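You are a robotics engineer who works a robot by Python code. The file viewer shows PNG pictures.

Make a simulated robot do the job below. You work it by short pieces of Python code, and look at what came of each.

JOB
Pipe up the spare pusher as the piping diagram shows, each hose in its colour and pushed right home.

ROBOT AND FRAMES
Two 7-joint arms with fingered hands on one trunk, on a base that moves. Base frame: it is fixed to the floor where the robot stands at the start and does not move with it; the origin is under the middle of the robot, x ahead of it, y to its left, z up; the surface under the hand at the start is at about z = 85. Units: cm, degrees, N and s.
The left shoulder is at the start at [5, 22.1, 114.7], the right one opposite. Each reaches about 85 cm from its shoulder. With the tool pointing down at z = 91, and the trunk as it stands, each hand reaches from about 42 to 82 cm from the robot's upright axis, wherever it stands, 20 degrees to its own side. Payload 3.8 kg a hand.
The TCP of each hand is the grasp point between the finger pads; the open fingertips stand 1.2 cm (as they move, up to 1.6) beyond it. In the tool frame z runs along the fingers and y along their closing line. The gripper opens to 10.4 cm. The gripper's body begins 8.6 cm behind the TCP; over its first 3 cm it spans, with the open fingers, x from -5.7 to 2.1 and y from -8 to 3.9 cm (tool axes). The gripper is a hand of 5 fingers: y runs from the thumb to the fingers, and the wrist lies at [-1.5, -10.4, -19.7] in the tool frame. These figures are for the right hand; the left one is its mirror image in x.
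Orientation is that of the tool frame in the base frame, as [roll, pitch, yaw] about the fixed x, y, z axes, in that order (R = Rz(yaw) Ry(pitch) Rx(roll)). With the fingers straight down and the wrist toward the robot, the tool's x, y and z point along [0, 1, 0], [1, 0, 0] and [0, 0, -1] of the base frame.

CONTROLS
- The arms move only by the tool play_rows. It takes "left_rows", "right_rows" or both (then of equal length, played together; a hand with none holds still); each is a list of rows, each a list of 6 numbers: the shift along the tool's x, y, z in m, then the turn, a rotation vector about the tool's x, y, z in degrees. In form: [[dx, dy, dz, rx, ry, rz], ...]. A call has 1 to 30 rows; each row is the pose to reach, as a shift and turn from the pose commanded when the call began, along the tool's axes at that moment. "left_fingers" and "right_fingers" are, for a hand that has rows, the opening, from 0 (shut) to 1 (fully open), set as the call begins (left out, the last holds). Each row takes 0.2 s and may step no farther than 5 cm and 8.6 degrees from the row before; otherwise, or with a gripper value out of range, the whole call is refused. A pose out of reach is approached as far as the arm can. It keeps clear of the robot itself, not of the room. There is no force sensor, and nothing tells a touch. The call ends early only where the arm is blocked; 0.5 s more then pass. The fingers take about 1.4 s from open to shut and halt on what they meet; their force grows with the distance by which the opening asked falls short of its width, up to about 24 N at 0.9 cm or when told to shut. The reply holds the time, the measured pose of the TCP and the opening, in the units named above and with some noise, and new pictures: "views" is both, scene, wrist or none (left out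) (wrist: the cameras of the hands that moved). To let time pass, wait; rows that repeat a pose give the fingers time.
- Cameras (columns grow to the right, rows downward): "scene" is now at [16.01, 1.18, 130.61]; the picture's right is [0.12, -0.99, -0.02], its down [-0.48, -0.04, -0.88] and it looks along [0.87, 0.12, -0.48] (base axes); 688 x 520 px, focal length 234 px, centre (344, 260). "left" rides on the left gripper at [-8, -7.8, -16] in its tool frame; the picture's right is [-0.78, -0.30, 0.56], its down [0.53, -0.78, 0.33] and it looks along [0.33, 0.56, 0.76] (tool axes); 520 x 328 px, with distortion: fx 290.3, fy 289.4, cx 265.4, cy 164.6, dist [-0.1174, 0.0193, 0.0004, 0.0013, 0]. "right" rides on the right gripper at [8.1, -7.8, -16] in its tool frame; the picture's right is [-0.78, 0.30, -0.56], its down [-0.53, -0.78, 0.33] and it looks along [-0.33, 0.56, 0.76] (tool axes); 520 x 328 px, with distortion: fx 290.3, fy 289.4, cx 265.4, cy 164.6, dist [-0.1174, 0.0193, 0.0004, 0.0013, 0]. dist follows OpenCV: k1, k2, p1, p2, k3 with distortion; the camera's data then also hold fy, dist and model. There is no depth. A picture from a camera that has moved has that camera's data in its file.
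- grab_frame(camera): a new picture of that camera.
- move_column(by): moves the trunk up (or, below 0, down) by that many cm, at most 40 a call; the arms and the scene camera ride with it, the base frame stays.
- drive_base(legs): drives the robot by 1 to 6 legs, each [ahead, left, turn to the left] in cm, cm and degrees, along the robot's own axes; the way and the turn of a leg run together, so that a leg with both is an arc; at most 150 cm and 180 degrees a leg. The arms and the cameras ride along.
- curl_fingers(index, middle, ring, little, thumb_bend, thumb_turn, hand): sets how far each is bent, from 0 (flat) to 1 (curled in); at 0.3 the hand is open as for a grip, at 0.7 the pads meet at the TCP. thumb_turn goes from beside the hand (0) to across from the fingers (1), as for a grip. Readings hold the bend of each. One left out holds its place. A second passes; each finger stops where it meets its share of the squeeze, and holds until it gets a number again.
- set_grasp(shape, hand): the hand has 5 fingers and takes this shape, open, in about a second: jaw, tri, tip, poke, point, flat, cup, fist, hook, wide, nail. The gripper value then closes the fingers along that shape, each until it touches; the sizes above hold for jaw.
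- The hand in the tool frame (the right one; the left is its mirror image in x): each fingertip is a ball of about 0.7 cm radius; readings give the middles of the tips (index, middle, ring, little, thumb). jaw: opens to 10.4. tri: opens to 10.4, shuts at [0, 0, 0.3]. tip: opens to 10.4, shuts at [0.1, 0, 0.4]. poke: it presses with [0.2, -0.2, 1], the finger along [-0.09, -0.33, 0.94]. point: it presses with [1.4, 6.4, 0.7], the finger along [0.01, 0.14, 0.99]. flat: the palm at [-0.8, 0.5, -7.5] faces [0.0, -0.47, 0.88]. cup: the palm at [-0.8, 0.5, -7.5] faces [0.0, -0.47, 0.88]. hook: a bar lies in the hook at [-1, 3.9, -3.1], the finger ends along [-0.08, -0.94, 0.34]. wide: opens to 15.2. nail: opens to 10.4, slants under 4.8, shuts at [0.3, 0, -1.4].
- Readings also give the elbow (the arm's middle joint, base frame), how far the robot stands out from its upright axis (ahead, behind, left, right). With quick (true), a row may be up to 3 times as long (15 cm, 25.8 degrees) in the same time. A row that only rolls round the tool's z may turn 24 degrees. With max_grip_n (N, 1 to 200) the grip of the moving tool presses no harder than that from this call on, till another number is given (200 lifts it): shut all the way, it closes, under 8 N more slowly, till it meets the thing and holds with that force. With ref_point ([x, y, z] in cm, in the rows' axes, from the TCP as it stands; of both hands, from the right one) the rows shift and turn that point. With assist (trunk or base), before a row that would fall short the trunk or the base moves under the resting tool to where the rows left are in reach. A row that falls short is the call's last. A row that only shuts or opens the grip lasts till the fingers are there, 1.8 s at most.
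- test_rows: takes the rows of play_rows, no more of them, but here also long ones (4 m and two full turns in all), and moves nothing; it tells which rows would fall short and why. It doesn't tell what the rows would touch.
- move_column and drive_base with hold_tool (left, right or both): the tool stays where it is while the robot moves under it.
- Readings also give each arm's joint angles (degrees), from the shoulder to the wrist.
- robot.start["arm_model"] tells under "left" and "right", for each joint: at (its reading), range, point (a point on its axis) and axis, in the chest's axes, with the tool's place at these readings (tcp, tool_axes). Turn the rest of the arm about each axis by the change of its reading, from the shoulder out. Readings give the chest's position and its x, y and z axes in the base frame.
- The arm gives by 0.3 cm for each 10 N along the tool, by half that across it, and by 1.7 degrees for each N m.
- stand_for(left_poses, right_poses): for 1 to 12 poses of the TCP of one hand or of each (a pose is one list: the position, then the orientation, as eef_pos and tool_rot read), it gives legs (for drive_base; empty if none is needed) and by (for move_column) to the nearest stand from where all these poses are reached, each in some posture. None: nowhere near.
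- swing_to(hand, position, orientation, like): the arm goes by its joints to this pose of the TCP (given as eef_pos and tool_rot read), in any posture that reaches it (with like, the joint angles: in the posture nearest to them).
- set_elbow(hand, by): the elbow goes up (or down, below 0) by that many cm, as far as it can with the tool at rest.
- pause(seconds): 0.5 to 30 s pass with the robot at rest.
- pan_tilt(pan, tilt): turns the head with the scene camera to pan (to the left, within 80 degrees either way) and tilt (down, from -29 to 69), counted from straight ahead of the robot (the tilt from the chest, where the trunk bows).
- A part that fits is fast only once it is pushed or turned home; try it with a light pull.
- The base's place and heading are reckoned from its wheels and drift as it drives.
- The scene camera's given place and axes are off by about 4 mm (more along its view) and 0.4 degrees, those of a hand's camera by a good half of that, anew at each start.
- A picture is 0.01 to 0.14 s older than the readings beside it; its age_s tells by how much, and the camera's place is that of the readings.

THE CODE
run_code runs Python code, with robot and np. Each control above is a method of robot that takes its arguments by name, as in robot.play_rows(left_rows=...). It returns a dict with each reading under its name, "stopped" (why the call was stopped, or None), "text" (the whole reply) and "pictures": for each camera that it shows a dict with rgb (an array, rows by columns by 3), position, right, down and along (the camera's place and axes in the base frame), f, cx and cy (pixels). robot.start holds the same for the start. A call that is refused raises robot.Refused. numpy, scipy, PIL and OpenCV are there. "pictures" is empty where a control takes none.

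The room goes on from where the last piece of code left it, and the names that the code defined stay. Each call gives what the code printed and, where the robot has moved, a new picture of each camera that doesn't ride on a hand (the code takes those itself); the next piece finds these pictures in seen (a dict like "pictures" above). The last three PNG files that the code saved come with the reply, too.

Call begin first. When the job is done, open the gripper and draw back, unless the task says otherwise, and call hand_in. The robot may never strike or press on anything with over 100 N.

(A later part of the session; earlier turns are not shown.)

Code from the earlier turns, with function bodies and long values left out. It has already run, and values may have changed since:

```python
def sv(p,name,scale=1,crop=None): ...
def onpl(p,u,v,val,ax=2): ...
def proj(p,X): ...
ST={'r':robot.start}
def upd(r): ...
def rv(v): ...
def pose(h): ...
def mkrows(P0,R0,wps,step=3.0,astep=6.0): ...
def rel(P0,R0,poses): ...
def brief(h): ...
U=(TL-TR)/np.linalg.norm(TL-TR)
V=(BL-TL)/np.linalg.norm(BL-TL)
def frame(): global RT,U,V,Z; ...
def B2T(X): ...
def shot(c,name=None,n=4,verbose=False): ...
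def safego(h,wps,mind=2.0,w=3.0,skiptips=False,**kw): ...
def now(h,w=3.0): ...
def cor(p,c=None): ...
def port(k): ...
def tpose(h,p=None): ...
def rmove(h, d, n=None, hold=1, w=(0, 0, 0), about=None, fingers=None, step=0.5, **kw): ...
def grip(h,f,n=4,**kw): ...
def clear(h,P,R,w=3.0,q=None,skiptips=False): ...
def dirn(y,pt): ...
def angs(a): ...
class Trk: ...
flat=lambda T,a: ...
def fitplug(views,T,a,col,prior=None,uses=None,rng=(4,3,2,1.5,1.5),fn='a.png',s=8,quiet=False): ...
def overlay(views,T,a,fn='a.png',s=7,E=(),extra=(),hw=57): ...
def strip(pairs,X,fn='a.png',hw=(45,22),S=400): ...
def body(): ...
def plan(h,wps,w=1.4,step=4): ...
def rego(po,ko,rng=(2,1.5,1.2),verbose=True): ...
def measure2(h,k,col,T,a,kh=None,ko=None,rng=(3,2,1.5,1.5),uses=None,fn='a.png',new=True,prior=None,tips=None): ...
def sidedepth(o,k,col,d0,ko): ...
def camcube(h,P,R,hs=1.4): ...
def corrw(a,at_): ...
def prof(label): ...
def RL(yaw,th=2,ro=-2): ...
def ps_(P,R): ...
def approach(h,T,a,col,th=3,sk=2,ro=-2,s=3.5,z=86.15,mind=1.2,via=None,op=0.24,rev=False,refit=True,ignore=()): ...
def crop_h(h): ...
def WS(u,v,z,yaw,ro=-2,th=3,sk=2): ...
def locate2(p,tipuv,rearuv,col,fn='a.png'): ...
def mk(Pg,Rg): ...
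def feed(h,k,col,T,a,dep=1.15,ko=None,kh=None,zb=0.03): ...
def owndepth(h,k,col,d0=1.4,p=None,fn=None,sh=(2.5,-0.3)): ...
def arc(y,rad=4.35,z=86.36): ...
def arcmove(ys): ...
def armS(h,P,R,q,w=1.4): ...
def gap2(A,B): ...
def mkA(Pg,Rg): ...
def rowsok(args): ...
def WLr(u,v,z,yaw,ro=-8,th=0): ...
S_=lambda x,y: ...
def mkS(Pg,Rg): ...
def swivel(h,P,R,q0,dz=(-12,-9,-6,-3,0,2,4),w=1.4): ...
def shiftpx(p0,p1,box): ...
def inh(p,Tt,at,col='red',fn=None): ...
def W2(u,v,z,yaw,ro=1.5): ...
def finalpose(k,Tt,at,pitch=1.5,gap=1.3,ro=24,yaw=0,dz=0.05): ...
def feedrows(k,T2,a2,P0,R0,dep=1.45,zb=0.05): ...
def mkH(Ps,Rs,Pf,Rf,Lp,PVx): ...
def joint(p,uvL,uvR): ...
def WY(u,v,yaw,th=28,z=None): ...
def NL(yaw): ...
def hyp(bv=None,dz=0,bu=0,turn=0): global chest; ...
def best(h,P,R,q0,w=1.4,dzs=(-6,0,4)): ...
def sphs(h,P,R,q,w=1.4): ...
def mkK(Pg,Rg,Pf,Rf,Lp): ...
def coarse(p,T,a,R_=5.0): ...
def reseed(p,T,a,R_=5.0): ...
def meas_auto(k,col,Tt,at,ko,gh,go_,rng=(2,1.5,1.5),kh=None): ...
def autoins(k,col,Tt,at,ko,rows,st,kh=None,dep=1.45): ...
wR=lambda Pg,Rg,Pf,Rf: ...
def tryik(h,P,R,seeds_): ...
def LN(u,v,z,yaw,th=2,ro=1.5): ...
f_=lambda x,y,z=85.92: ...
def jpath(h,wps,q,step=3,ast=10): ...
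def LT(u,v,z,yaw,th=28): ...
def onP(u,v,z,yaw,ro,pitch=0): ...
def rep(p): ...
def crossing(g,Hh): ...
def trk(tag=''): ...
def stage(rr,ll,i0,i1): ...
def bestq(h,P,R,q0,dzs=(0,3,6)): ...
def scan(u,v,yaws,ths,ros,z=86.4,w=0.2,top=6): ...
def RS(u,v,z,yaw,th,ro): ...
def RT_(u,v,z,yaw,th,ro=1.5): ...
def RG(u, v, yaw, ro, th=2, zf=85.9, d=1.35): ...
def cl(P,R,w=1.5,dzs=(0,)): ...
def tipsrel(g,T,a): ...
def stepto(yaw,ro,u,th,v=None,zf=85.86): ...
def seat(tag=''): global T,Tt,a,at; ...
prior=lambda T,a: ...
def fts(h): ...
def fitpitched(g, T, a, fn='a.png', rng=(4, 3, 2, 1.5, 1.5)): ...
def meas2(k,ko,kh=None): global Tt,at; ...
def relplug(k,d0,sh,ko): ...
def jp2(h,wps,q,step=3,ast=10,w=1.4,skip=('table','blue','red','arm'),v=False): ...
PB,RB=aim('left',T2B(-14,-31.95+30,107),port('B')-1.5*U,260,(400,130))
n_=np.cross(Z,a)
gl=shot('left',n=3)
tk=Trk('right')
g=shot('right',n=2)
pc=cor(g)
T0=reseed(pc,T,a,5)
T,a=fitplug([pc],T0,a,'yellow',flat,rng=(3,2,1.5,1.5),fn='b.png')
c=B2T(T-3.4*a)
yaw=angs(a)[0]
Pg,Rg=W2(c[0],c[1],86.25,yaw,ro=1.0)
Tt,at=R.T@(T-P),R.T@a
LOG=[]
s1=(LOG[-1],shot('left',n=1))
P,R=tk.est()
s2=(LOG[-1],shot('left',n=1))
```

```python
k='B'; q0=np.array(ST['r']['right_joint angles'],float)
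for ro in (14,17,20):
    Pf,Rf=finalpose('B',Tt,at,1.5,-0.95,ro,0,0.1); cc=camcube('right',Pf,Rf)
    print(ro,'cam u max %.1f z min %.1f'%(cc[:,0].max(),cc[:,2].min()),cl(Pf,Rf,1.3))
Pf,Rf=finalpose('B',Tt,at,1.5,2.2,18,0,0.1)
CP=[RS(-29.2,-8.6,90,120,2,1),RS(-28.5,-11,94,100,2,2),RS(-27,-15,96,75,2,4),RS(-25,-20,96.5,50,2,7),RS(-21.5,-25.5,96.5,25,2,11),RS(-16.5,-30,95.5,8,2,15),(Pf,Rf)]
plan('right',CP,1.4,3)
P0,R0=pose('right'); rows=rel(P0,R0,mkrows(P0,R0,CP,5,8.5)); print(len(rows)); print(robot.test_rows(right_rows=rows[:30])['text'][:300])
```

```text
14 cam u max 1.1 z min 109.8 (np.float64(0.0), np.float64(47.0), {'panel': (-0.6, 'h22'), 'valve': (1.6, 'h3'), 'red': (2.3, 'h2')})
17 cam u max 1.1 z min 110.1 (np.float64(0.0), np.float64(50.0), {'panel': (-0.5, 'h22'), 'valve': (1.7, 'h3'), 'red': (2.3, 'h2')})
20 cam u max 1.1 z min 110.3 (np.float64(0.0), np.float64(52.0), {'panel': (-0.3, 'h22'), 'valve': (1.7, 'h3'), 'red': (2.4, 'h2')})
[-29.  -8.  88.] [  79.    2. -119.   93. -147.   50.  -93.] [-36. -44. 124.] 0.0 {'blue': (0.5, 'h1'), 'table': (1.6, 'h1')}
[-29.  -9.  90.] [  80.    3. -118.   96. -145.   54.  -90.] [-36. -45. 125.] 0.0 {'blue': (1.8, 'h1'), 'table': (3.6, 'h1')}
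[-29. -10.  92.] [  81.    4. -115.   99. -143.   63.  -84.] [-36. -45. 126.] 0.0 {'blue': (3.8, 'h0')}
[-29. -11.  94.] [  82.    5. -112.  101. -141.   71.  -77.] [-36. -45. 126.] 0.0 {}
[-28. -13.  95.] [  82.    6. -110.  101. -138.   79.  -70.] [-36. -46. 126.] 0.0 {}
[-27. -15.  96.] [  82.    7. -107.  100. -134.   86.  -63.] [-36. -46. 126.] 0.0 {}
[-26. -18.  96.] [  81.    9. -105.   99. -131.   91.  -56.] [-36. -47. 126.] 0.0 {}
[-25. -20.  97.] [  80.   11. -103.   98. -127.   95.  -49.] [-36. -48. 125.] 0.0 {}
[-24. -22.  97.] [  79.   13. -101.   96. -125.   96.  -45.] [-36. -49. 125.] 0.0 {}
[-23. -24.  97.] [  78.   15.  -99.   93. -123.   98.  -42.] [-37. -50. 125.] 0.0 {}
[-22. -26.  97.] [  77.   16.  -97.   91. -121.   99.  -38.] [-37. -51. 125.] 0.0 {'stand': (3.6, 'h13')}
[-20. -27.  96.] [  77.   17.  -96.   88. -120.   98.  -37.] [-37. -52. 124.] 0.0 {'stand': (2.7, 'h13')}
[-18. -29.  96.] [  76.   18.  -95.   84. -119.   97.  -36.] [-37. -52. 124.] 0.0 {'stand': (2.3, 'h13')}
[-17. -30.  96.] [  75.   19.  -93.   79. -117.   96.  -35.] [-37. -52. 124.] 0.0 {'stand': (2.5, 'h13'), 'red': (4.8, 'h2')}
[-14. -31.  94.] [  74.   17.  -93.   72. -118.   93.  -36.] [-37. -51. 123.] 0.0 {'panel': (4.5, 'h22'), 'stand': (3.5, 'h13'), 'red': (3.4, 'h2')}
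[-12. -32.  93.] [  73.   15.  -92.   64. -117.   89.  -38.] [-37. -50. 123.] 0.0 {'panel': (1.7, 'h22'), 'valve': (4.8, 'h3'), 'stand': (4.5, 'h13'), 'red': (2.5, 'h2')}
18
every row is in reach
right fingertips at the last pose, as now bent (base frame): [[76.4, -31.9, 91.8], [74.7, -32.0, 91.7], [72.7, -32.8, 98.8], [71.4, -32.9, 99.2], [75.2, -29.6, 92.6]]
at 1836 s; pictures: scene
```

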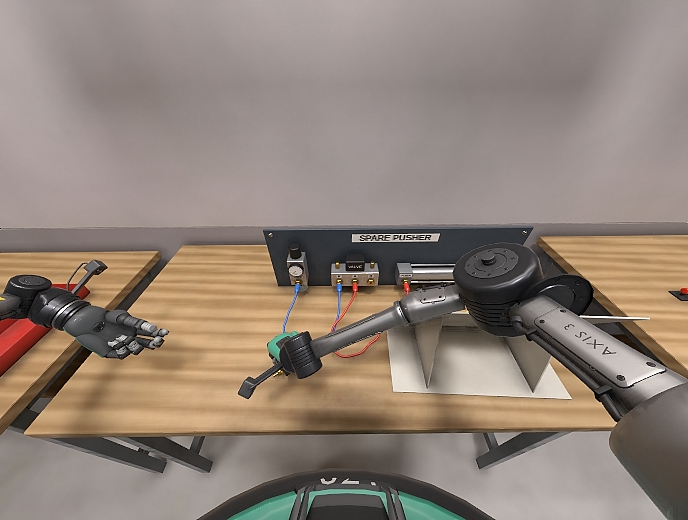

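```python
CP[4]=RS(-21,-24.3,96.5,25,2,11); CP[5]=RS(-16,-29,95.5,8,2,15)
trk('0'); P,R=tk.est(); tk.to(P+[0,0,0.8],step=0.25); trk('1')
px0,Tt,at=inh(LOG[-1],Tt,at,'yellow')
def carry(ws,tol=2.5,step=0.7,astep=3.5):
    for w_ in ws:
        tk.to(*w_,step=step,astep=astep); trk('>')
        px,T1,a1=inh(LOG[-1],Tt,at,'yellow')
        if np.abs(px-px0).max()>tol: print('shift',px-px0); return False
    return True
okk=carry(CP[:3]); now('right',1.3)
sv(LOG[-1],'a.png',2); sv(shot('left',n=2),'b.png',3,(260,40,520,220))
```

```text
0 1836.4 [217.62 194.3  245.69 210.82 270.76 225.43] [3.5  0.07] 0.007 0.99 [ 1.31  0.4   1.26  0.42 -1.12  0.33]
to [-29.68  -7.65  86.94] meas-target [-0.    0.1   0.11] [-0.12  0.08  0.15] [0.06 0.05 0.05] w 1.0
1 1837.5 [217.78 194.07 245.78 210.78 270.8  225.56] [3.5  0.08] 0.014 1.0 [ 1.31  0.4   1.26  0.42 -1.12  0.33]
to [-29.2  -8.6  90. ] meas-target [-0.04 -0.02 -0.09] [-0.06 -0.14 -0.02] [ 0.27 -0.11 -0.23] w 1.0
> 1838.9 [217.88 194.15 245.85 210.75 270.83 225.44] [3.49 0.09] 0.009 1.0 [ 1.31  0.4   1.26  0.42 -1.12  0.33]
to [-28.5 -11.   94. ] meas-target [-0.01  0.01 -0.01] [-0.04 -0.06  0.06] [ 0.   -0.1  -0.12] w 1.0
> 1840.9 [217.63 194.09 245.65 210.82 270.7  225.63] [3.51 0.08] 0.014 1.0 [ 1.31  0.4   1.26  0.42 -1.12  0.33]
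to [-27. -15.  96.] meas-target [-0.08  0.11 -0.16] [-0.05  0.01 -0.08] [-0.09  0.15 -0.12] w 0.99
> 1843.0 [217.43 193.91 245.36 210.83 270.35 225.82] [3.52 0.09] 0.021 0.99 [ 1.31  0.4   1.28  0.29 -1.12  0.33]
  now [-27.05 -14.99  95.92] {'panel': (21.9, 'h5'), 'reg': (16.2, 'h5'), 'valve': (17.8, 'h5'), 'cyl': (28.2, 'h13'), 'stand': (8.0, 'fa0'), 'blue': (8.0, 'h1'), 'red': (9.0, 'h1'), 'table': (9.4, 'h1'), 'wall': (44.9, 'h5'), 'arm': (17.7, '22-2')}
at 1843 s; pictures: scene, a.png, b.png
```

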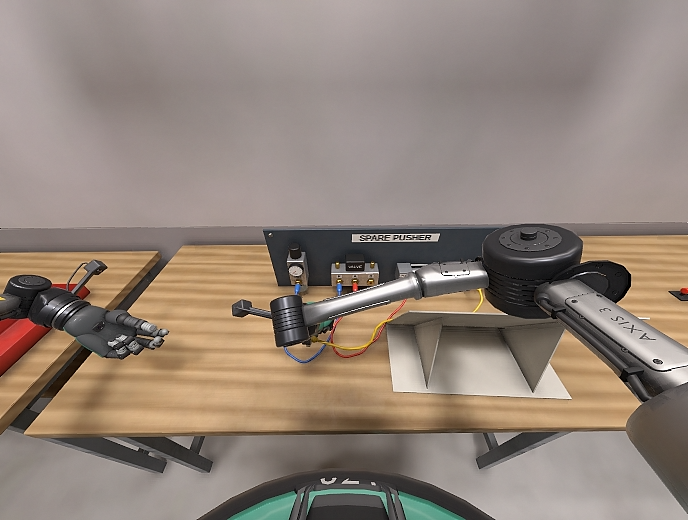

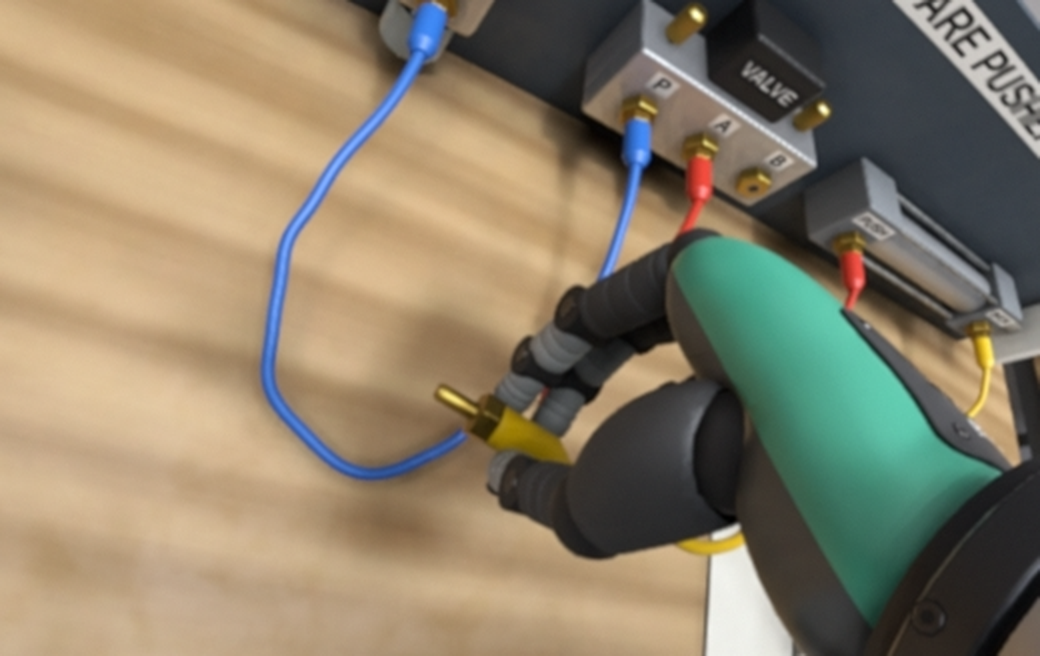

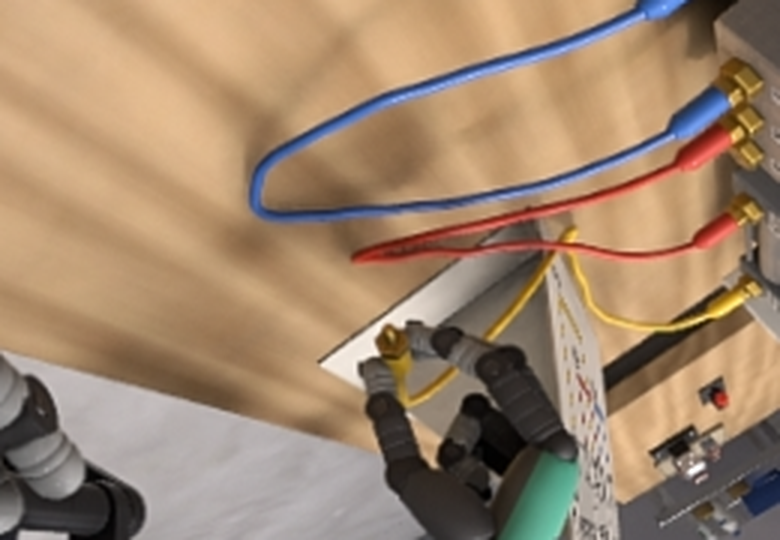

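```python
okk=carry(CP[3:5]); now('right',1.3)
sv(LOG[-1],'a.png',2); sv(shot('left',n=2),'b.png',3,(260,40,520,220)); sv(shot('scene',n=2),'c.png',4,(250,240,520,400))
```

```text
to [-25.  -20.   96.5] meas-target [0.02 0.01 0.  ] [0.1  0.04 0.03] [-0.29 -0.19 -0.1 ] w 0.95
> 1845.5 [218.22 193.43 245.86 210.81 270.63 226.24] [3.49 0.14] 0.038 0.95 [ 1.31  0.4   1.2   0.44 -1.12  0.33]
to [-21.  -24.3  96.5] meas-target [ 0.07 -0.03 -0.08] [-0.05  0.05 -0.11] [-0.03  0.04 -0.01] w 0.88
> 1847.8 [218.5  194.8  246.27 211.89 271.12 227.03] [3.43 0.07] 0.028 0.88 [ 1.31  0.4   1.25  0.45 -1.32  0.31]
  now [-21.05 -24.25  96.39] {'panel': (13.7, 'h22'), 'reg': (13.0, 'h22'), 'valve': (12.9, 'h5'), 'cyl': (18.0, 'h5'), 'stand': (4.9, 'h13'), 'blue': (6.4, 'h0'), 'red': (5.4, 'h0'), 'table': (9.8, 'h1'), 'wall': (35.8, 'h22'), 'arm': (29.8, '21-2')}
at 1848 s; pictures: scene, a.png, b.png, c.png
```

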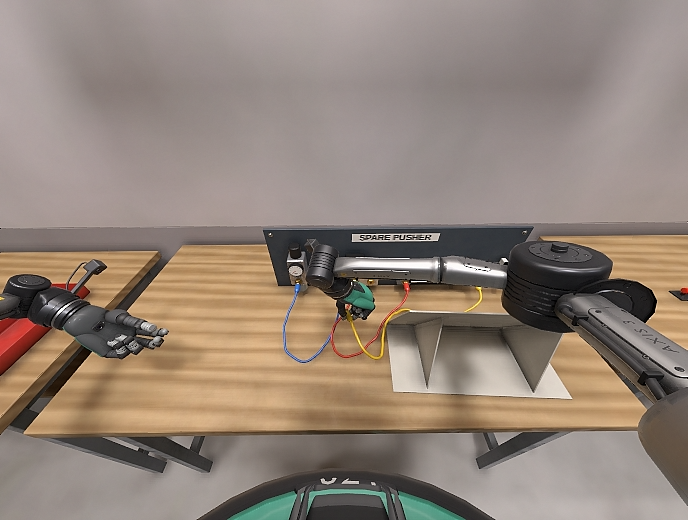

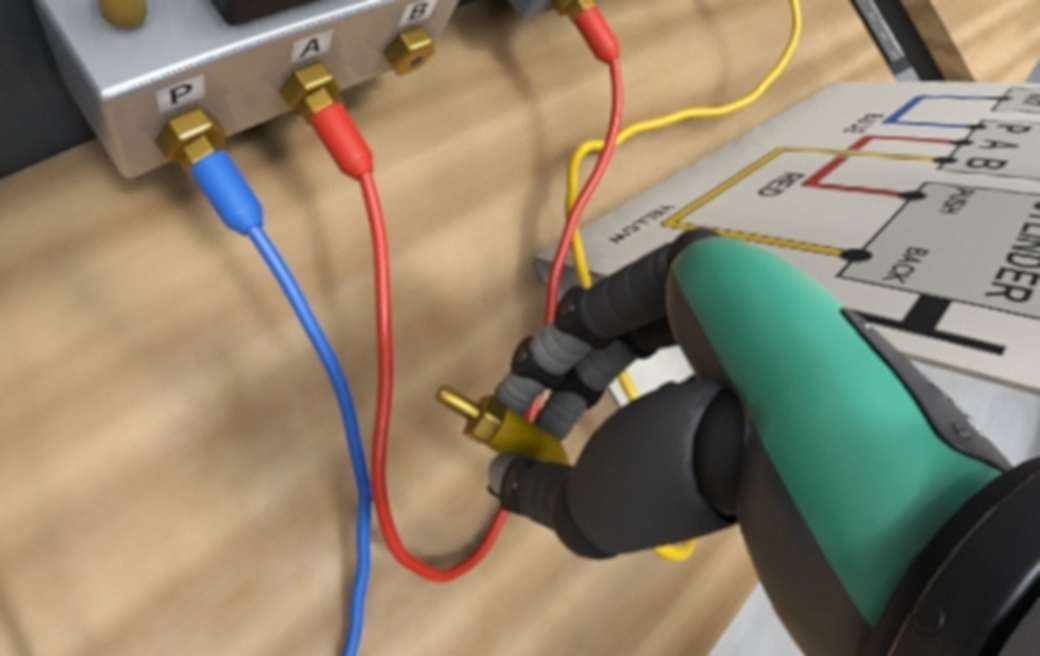

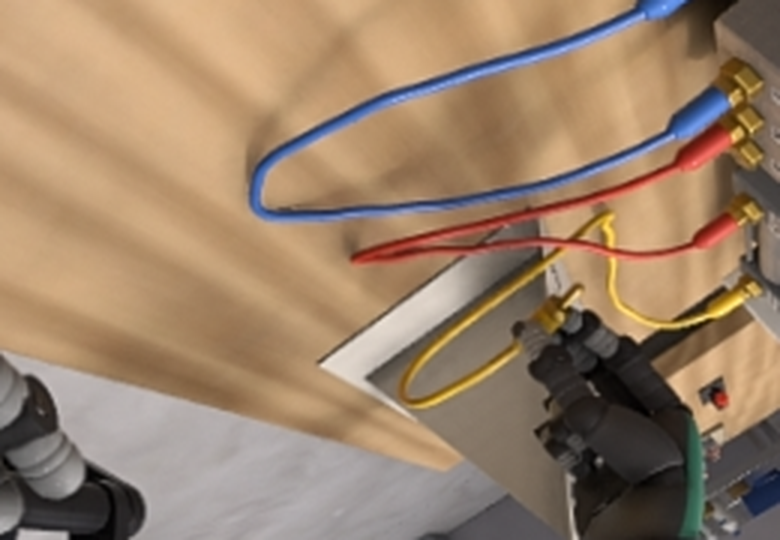

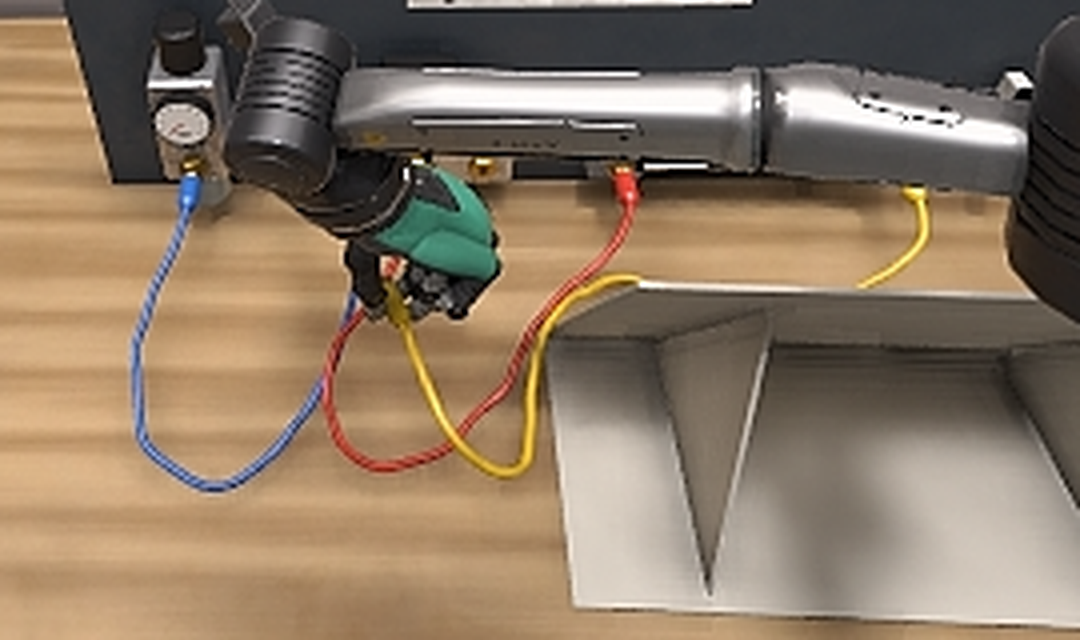

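```python
px0,Tt,at=inh(LOG[-1],Tt,at,'yellow'); Pf,Rf=finalpose('B',Tt,at,1.5,2.3,18,0,0.1)
okk=carry([RS(-16,-27.5,95.8,13,2,14),(Pf-1.3*U+1.5*V+[0,0,1.3],rv([0,0,4])@Rf),(Pf,Rf)],step=0.6,astep=3); now('right',1.3)
sv(LOG[-1],'a.png',2); sv(shot('left',n=2),'b.png',3,(260,40,520,220)); sv(shot('scene',n=2),'c.png',4,(250,240,520,400))
```

```text
to [-16.  -27.5  95.8] meas-target [-0.02  0.04  0.08] [ 0.03 -0.14  0.12] [-0.25 -0.18  0.2 ] w 0.88
> 1850.3 [218.41 194.64 246.16 211.76 270.99 226.92] [3.44 0.08] 0.029 0.88 [ 1.31  0.4   1.25  0.45 -1.32  0.31]
to [-12.93 -30.54  93.99] meas-target [-0.04 -0.03  0.02] [-0.04 -0.06  0.11] [-0.04  0.03 -0.15] w 0.91
> 1852.6 [217.88 196.22 246.   212.64 271.08 227.14] [ 3.43 -0.04] 0.004 0.91 [ 1.23  0.44  1.22  0.27 -1.33  0.31]
to [-11.63 -32.04  92.69] meas-target [ 0.05 -0.03  0.03] [-0.08 -0.02  0.17] [-0.01  0.2   0.06] w 0.91
> 1853.7 [217.78 196.23 245.9  212.67 271.   227.19] [ 3.44 -0.04] 0.005 0.91 [ 1.23  0.44  1.22  0.27 -1.33  0.31]
  now [-11.71 -32.06  92.86] {'panel': (1.9, 'h22'), 'reg': (16.4, 'h22'), 'valve': (4.8, 'h3'), 'cyl': (6.0, 'h5'), 'stand': (4.6, 'h11'), 'blue': (7.3, 'h2'), 'red': (2.7, 'h2'), 'table': (6.1, 'h1'), 'wall': (24.1, 'h22'), 'arm': (40.2, '21-0')}
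at 1854 s; pictures: scene, a.png, b.png, c.png
```

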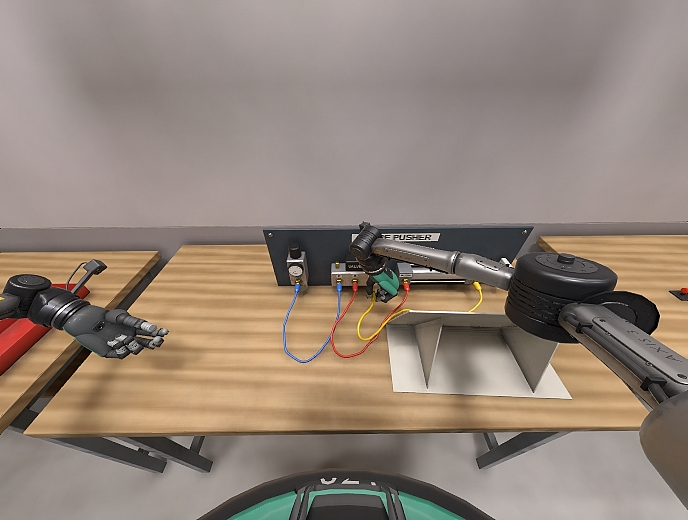

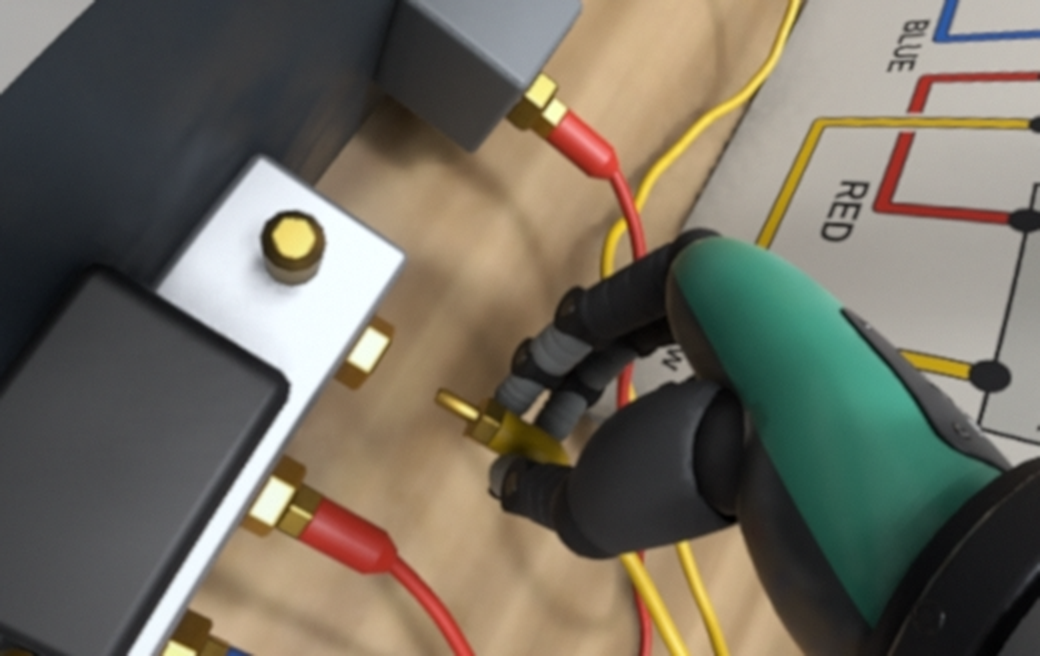

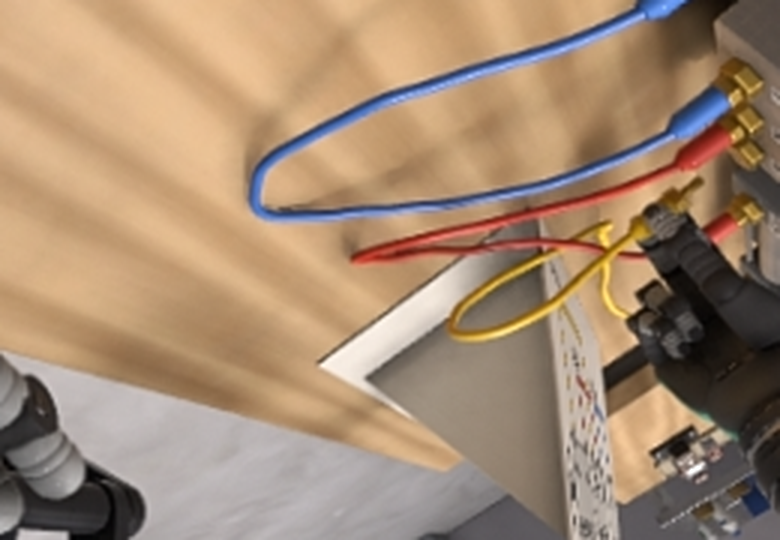

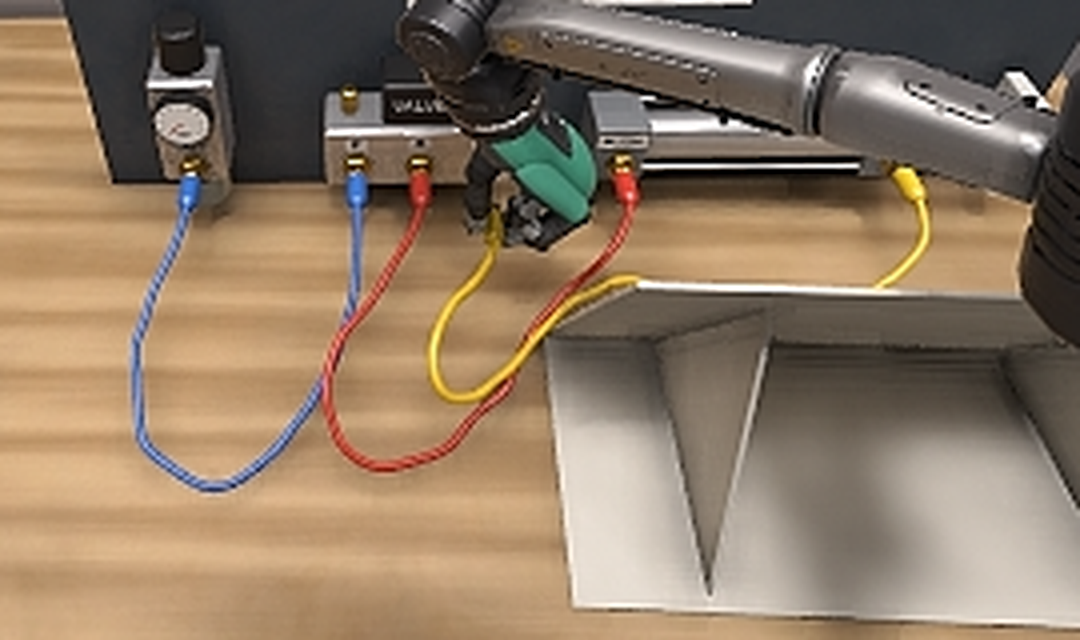

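```python
r=safego('left',[(PB+V*14+[0,0,3]-2*U,RB),(PB,RB)],2.0,1.4); assert r
upd(robot.pause(seconds=0.5)); trk('at'); px,Tt,at=inh(LOG[-1],Tt,at,'yellow')
SHO=np.array([3.8,0.8]); SH=np.array([-2.,0.6])
e,a,ok,qh,qo,gh,go_,T=meas2('B',['B']); print(e,ok); overlay([qh,qo],T,a,'b.png'); sv(go_,'a.png',2)
```

```text
path: worst clearance ('arm', 7.2, '2-20', 12) ik err 0.01 q end [ 69.1   53.95 -95.34  97.84 -44.63  35.26 -60.94]
left pos [66.89, -20.06, 102.3] rot [-87.5, -15.2, -159.6] w 1.28 q [67.9, 53.9, -93.2, 97.8, -47.1, 36.3, -59.0] elb [36.35, 17.53, 123.75] t 1856.9
at 1857.5 [217.85 195.61 245.82 212.32 270.8  227.08] [ 3.45 -0.  ] 0.014 0.85 [ 1.23  0.44  1.22  0.27 -1.37  0.34]
port offset px [-2.02  2.84] grow 0.26 n 54 mad 0.17
port offset px [ 0.13 -1.36] grow -0.11 n 44 mad 0.16
coarse [0. 0.] 0.099 [-4. -1.] 0.089 tri [-2.22 -0.2  -0.2 ] [0.15 0.15]
plug tip [ -7.99 -32.11  92.27] yaw,pitch [ 0.36 -1.72] n [52, 44] sd [0.02 0.02 0.03 0.43 0.93]
seed [-2.01 -0.11  0.13] [0.8 1.7] fit [-2.11 -0.16 -0.23] [ 0.4 -1.7]
[-2.11 -0.16 -0.23] True
at 1858 s; pictures: scene, b.png, a.png
```

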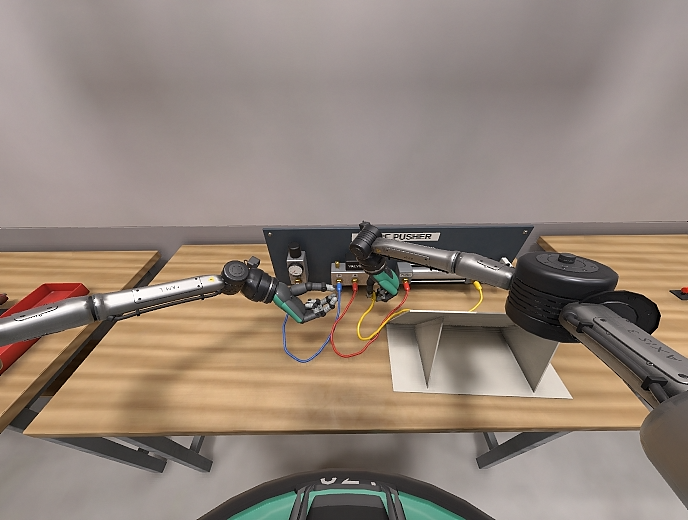

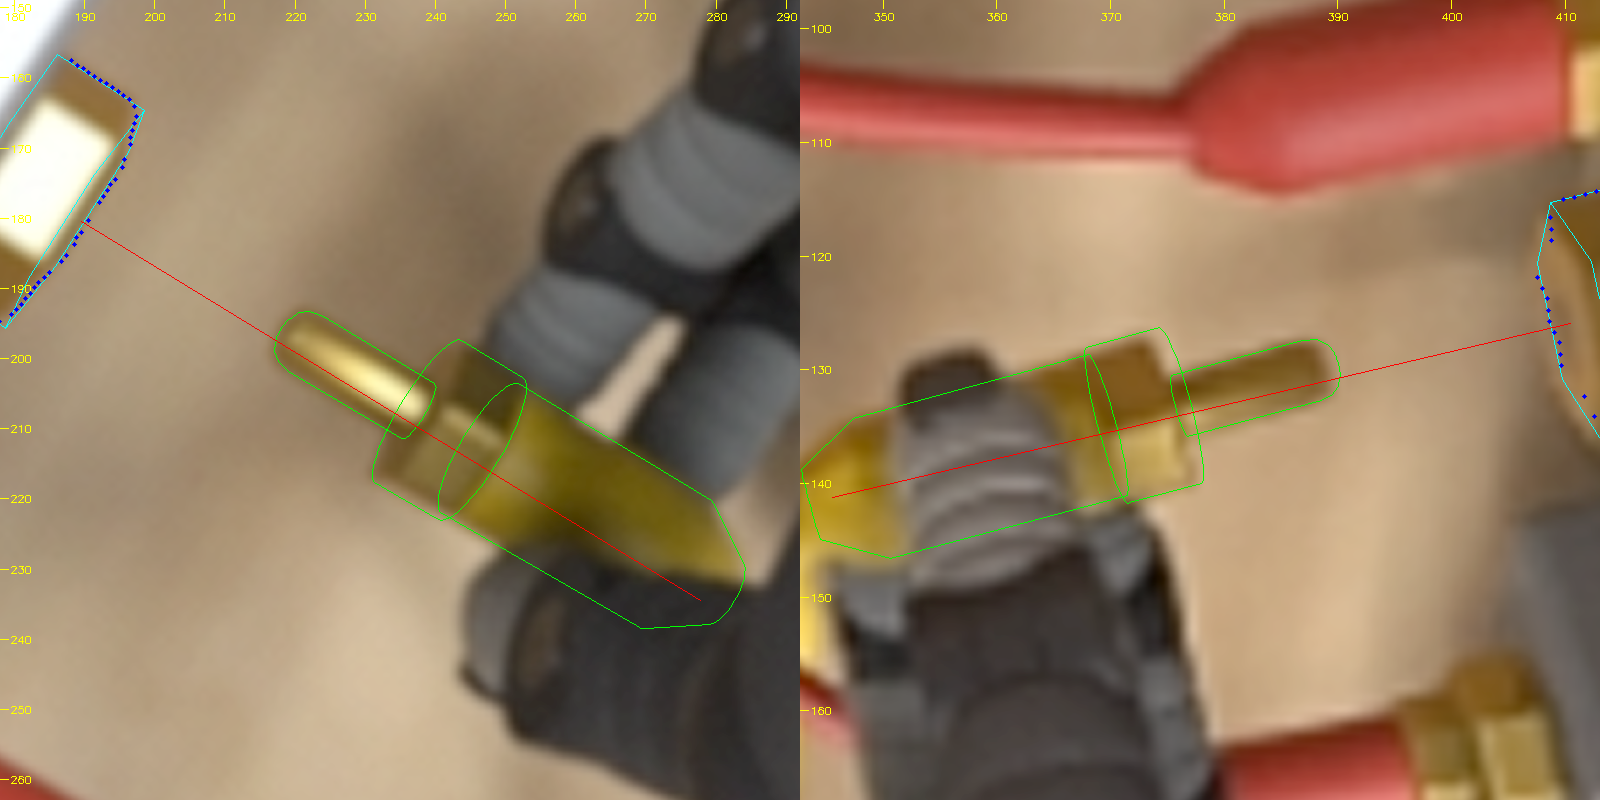

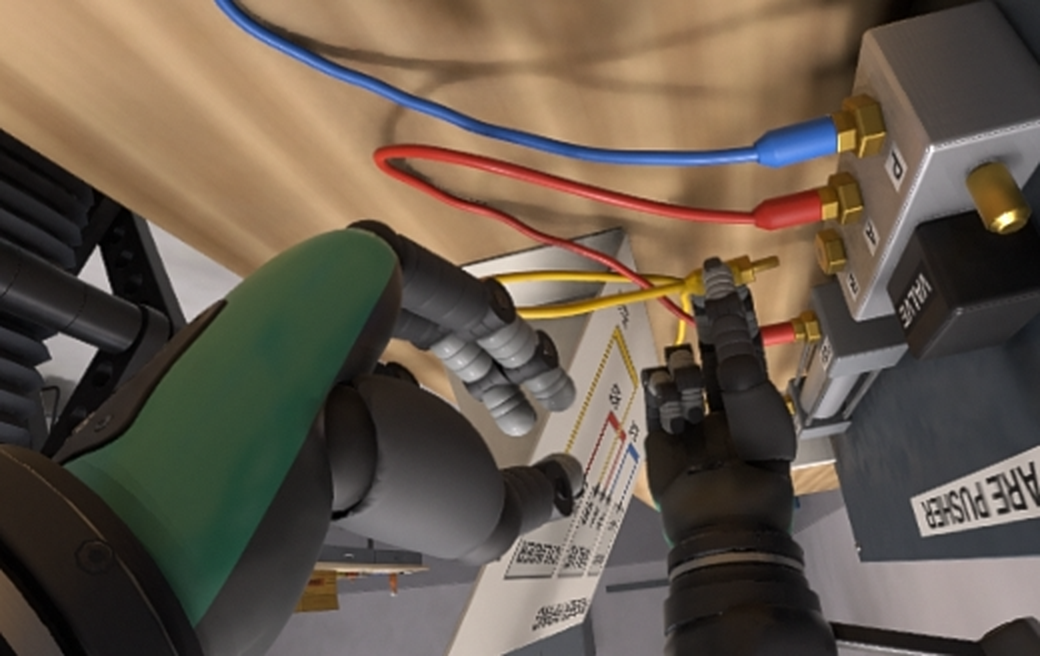

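```python
SHO=np.array([1.9,3.4]); SH=np.array([-2.,-0.7])
tk=Trk('right'); P,R=tk.est(); Tw=P+R@Tt; Rc=rv(corrw(dirn(0.4,-1.7),dirn(0,0.5)))
tk.to(Tw+Rc@(P-Tw)+1.65*U+0.16*V+[0,0,0.23],Rc@R,step=0.45); trk('near'); px,Tt,at=inh(LOG[-1],Tt,at,'yellow')
e,a,ok,qh,qo,gh,go_,T=meas2('B',['B']); print(e,ok); overlay([qh,qo],T,a,'b.png'); seq=[(gh,go_)]
strip(seq,port(k)-1.0*U,'a.png',hw=(35,25),S=700); cc=camcube('right',*pose('right')); print(cc[:,0].max(),cc[:,2].min())
```

```text
to [ -9.99 -31.9   92.9 ] meas-target [-0.08  0.08  0.  ] [ 0.05  0.04 -0.04] [-0.11 -0.2  -0.21] w 0.89
near 1861.3 [217.79 195.4  245.76 212.   270.72 226.67] [3.46 0.01] 0.01 0.89 [ 1.3   0.38  1.22  0.27 -1.34  0.32]
port offset px [ 0.51 -1.15] grow 0.31 n 28 mad 0.06
port offset px [ 0.11 -0.11] grow -0.12 n 45 mad 0.14
coarse [1.  0.5] 0.098 [-2.5 -2. ] 0.092 tri [-0.7  -0.03  0.03] [0.02 0.02]
plug tip [ -6.51 -31.98  92.46] yaw,pitch [-0.25 -0.03] n [53, 43] sd [0.01 0.02 0.03 0.41 0.86]
seed [-0.56  0.03  0.36] [0.4 4.4] fit [-0.63 -0.03 -0.04] [-0.2 -0. ]
[-0.63 -0.03 -0.04] True
-1.3097611068518094 110.6142218512726
at 1862 s; pictures: scene, b.png, a.png
```

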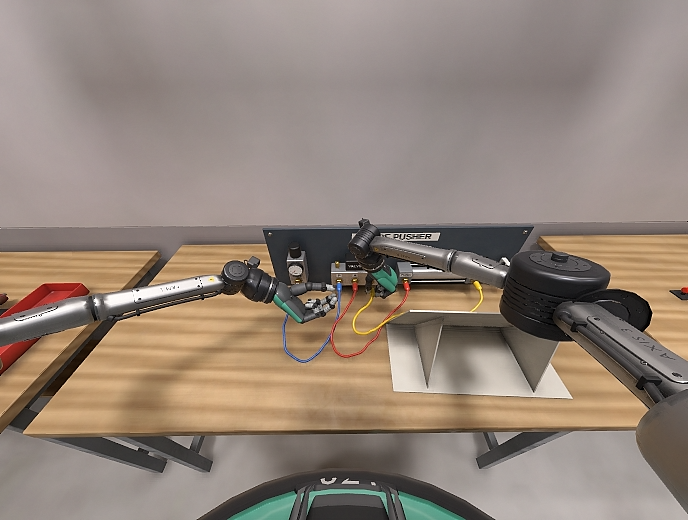

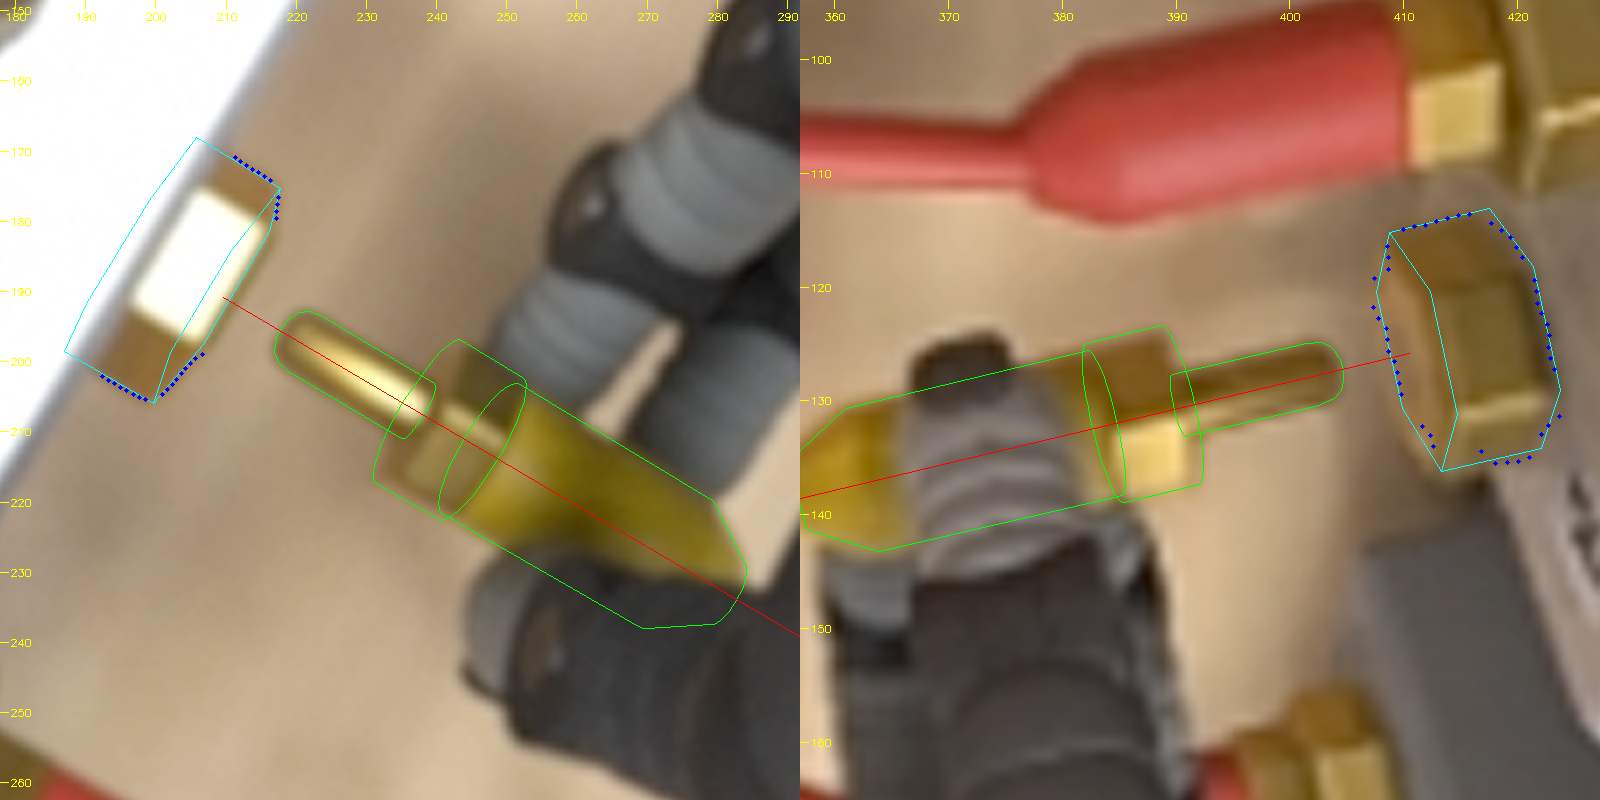

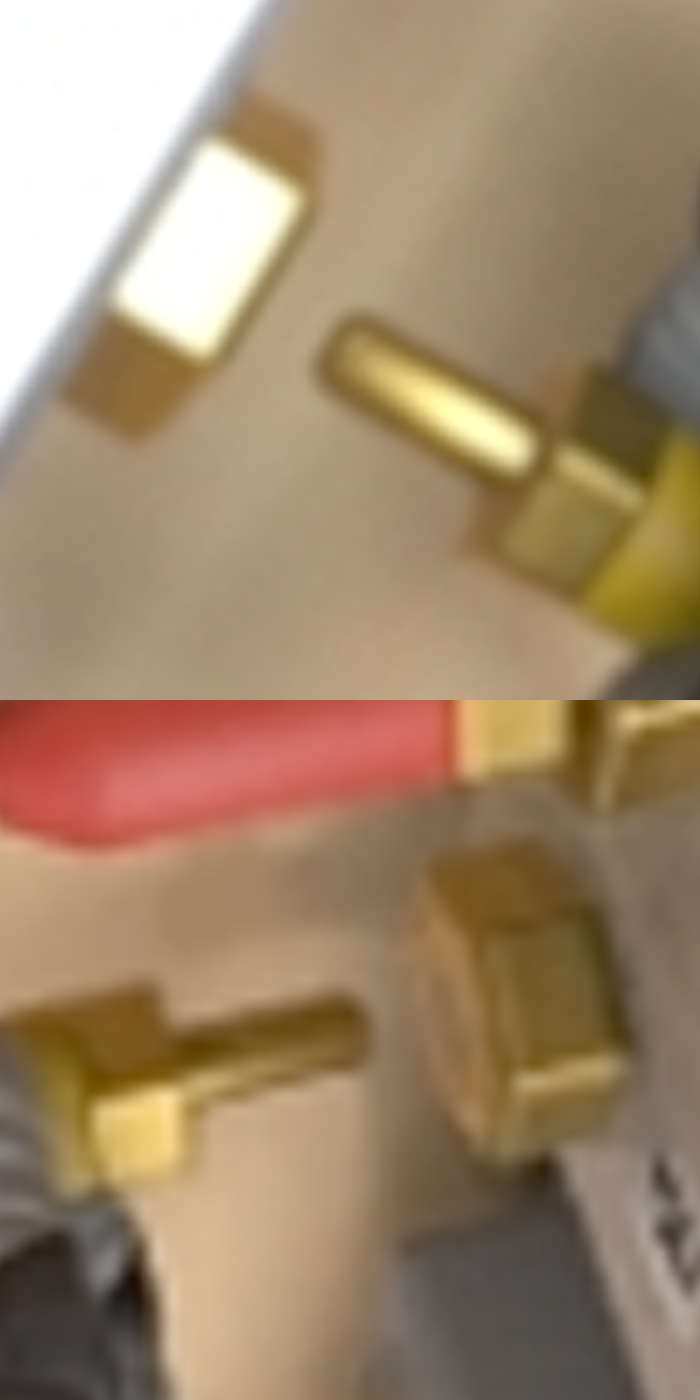

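```python
P0,R0=tk.est(); cvec=0.03*V+0.09*Z
poses=[(P0+cvec+0.15*U,R0)]+[(P0+cvec+d*U,R0) for d in np.linspace(0.15,0.63+0.5,5)[1:]]; poses+=[poses[-1]]
r=upd(robot.play_rows(right_rows=rel(P0,R0,poses))); print('fed',B2T(pose('right')[0]),B2T(P0)); trk('fed')
d0=sidedepth('left',k,'yellow',0.35,[k]); print(d0[:2]); seq.append((LOG[-1],d0[2]))
strip(seq,port(k)-1.5*U,'a.png',hw=(45,30),S=600)
```

```text
fed [ -9.13 -32.01  92.85] [ -9.99 -31.87  92.89]
fed 1866.2 [217.5  195.81 245.75 211.76 270.88 225.81] [ 3.46 -0.02] -0.013 1.13 [ 1.3   0.42  1.22  0.27 -1.18  0.25]
(np.float64(0.436425062937244), np.float64(-1.7077274590069516))
at 1866 s; pictures: scene, a.png
```

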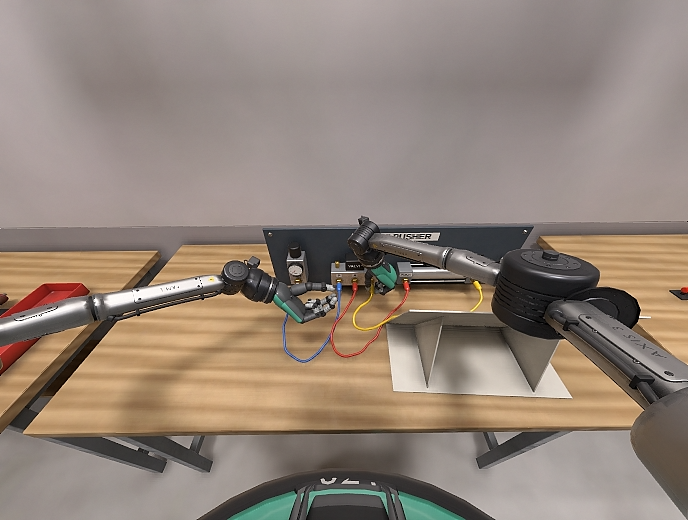

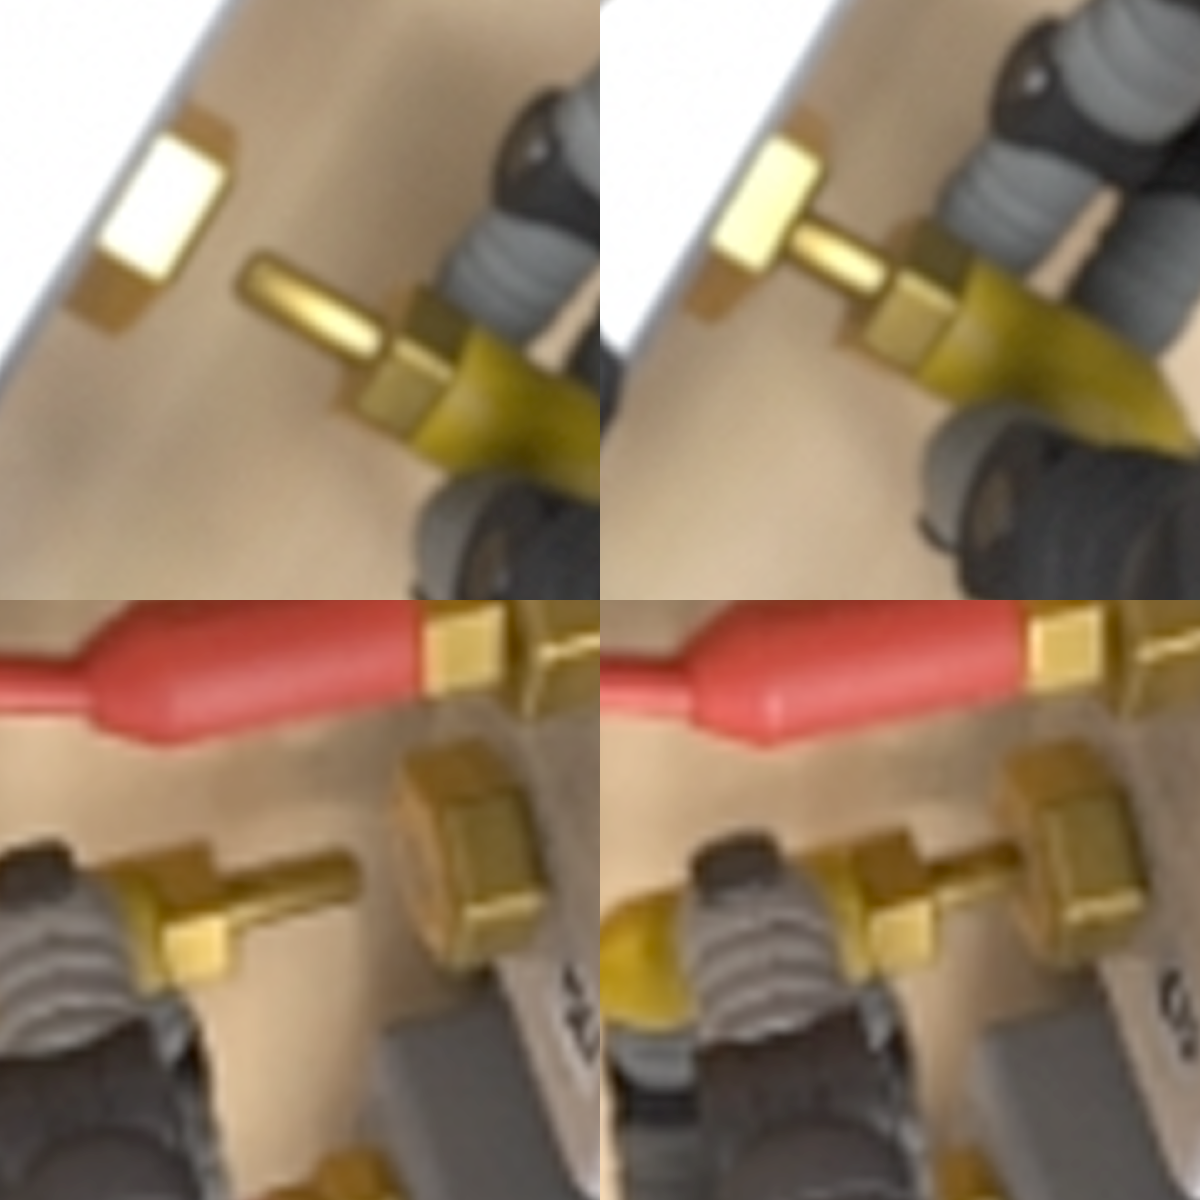

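```python
now('right',1.3); brief('right')
cst=clear('right',*pose('right'),1.3,ST['r']['right_joint angles'])['stand'][0]; assert cst>1.5
d=d0[0]; sq=[]
for i in range(4):
    rmove('right',0.27*U,step=0.15,hold=1); d2=sidedepth('left',k,'yellow',d+0.15,[k]); print(d2[:2]); trk('f%d'%i); sq.append((LOG[-1],d2[2]))
    adv=d2[0]-d; d=d2[0]
    if adv<0.08 or d>0.97: break
strip(sq,port(k)-1.5*U,'a.png',hw=(45,30),S=450); cc=camcube('right',*pose('right')); print(cc[:,0].max(),cc[:,2].min()); now('right',1.3); brief('right')
```

```text
now [ -9.13 -32.01  92.85] {'panel': (0.8, 'h22'), 'reg': (15.5, 'h21'), 'valve': (2.3, 'h0'), 'cyl': (4.2, 'h5'), 'stand': (5.1, 'fa3'), 'blue': (7.1, 'h7'), 'red': (2.4, 'h2'), 'table': (6.0, 'h1'), 'wall': (22.4, 'h22'), 'arm': (7.5, '20-2')}
right pos [78.06, -30.61, 92.85] rot [-162.2, -5.8, 6.7] w 1.13 q [73.7, 12.0, -91.7, 57.4, -119.0, 86.9, -41.0] elb [52.21, -50.44, 122.79] t 1866.2
rmove right asked [0.27 0.   0.  ] got [0.08 0.18 0.07] rot [-0.04  0.06 -0.13] at [ -8.85 -31.89  92.84] w 1.14
(np.float64(0.5434029781238792), np.float64(-0.595277222924073))
f0 1867.3 [218.47 195.68 246.54 211.88 271.55 226.17] [3.41 0.02] -0.003 1.14 [ 1.3   0.42  1.22  0.27 -1.2   0.33]
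rmove right asked [0.27 0.   0.  ] got [ 0.38 -0.    0.04] rot [-0.   -0.03  0.1 ] at [ -8.47 -31.89  92.88] w 0.97
(np.float64(0.9297015149409246), np.float64(-0.9214286242703483))
f1 1868.2 [218.02 196.49 246.24 212.38 271.34 226.37] [ 3.41 -0.04] -0.015 0.97 [ 1.3   0.42  1.22  0.27 -1.2   0.33]
rmove right asked [0.27 0.   0.  ] got [-0.01  0.15  0.12] rot [0.03 0.09 0.01] at [ -8.48 -31.74  93.  ] w 0.99
(np.float64(1.0787390130057857), np.float64(-1.2262764927319947))
f2 1868.8 [218.65 195.84 246.64 212.18 271.6  226.59] [3.39 0.02] 0.002 0.99 [ 1.3   0.42  1.22  0.27 -1.2   0.33]
0.27628084388924296 110.5819311629329
  now [ -8.45 -31.95  92.87] {'panel': (0.3, 'h22'), 'reg': (15.2, 'h21'), 'valve': (1.7, 'h0'), 'cyl': (3.9, 'h5'), 'stand': (4.9, 'fa3'), 'blue': (7.1, 'h7'), 'red': (2.4, 'h2'), 'table': (6.0, 'h1'), 'wall': (21.7, 'h22'), 'arm': (8.0, '20-2')}
right pos [78.72, -30.48, 92.87] rot [-162.3, -5.7, 6.6] w 0.99 q [73.8, 10.5, -91.7, 54.2, -118.7, 86.4, -42.5] elb [52.43, -49.55, 122.91] t 1868.8
at 1869 s; pictures: scene, a.png
```

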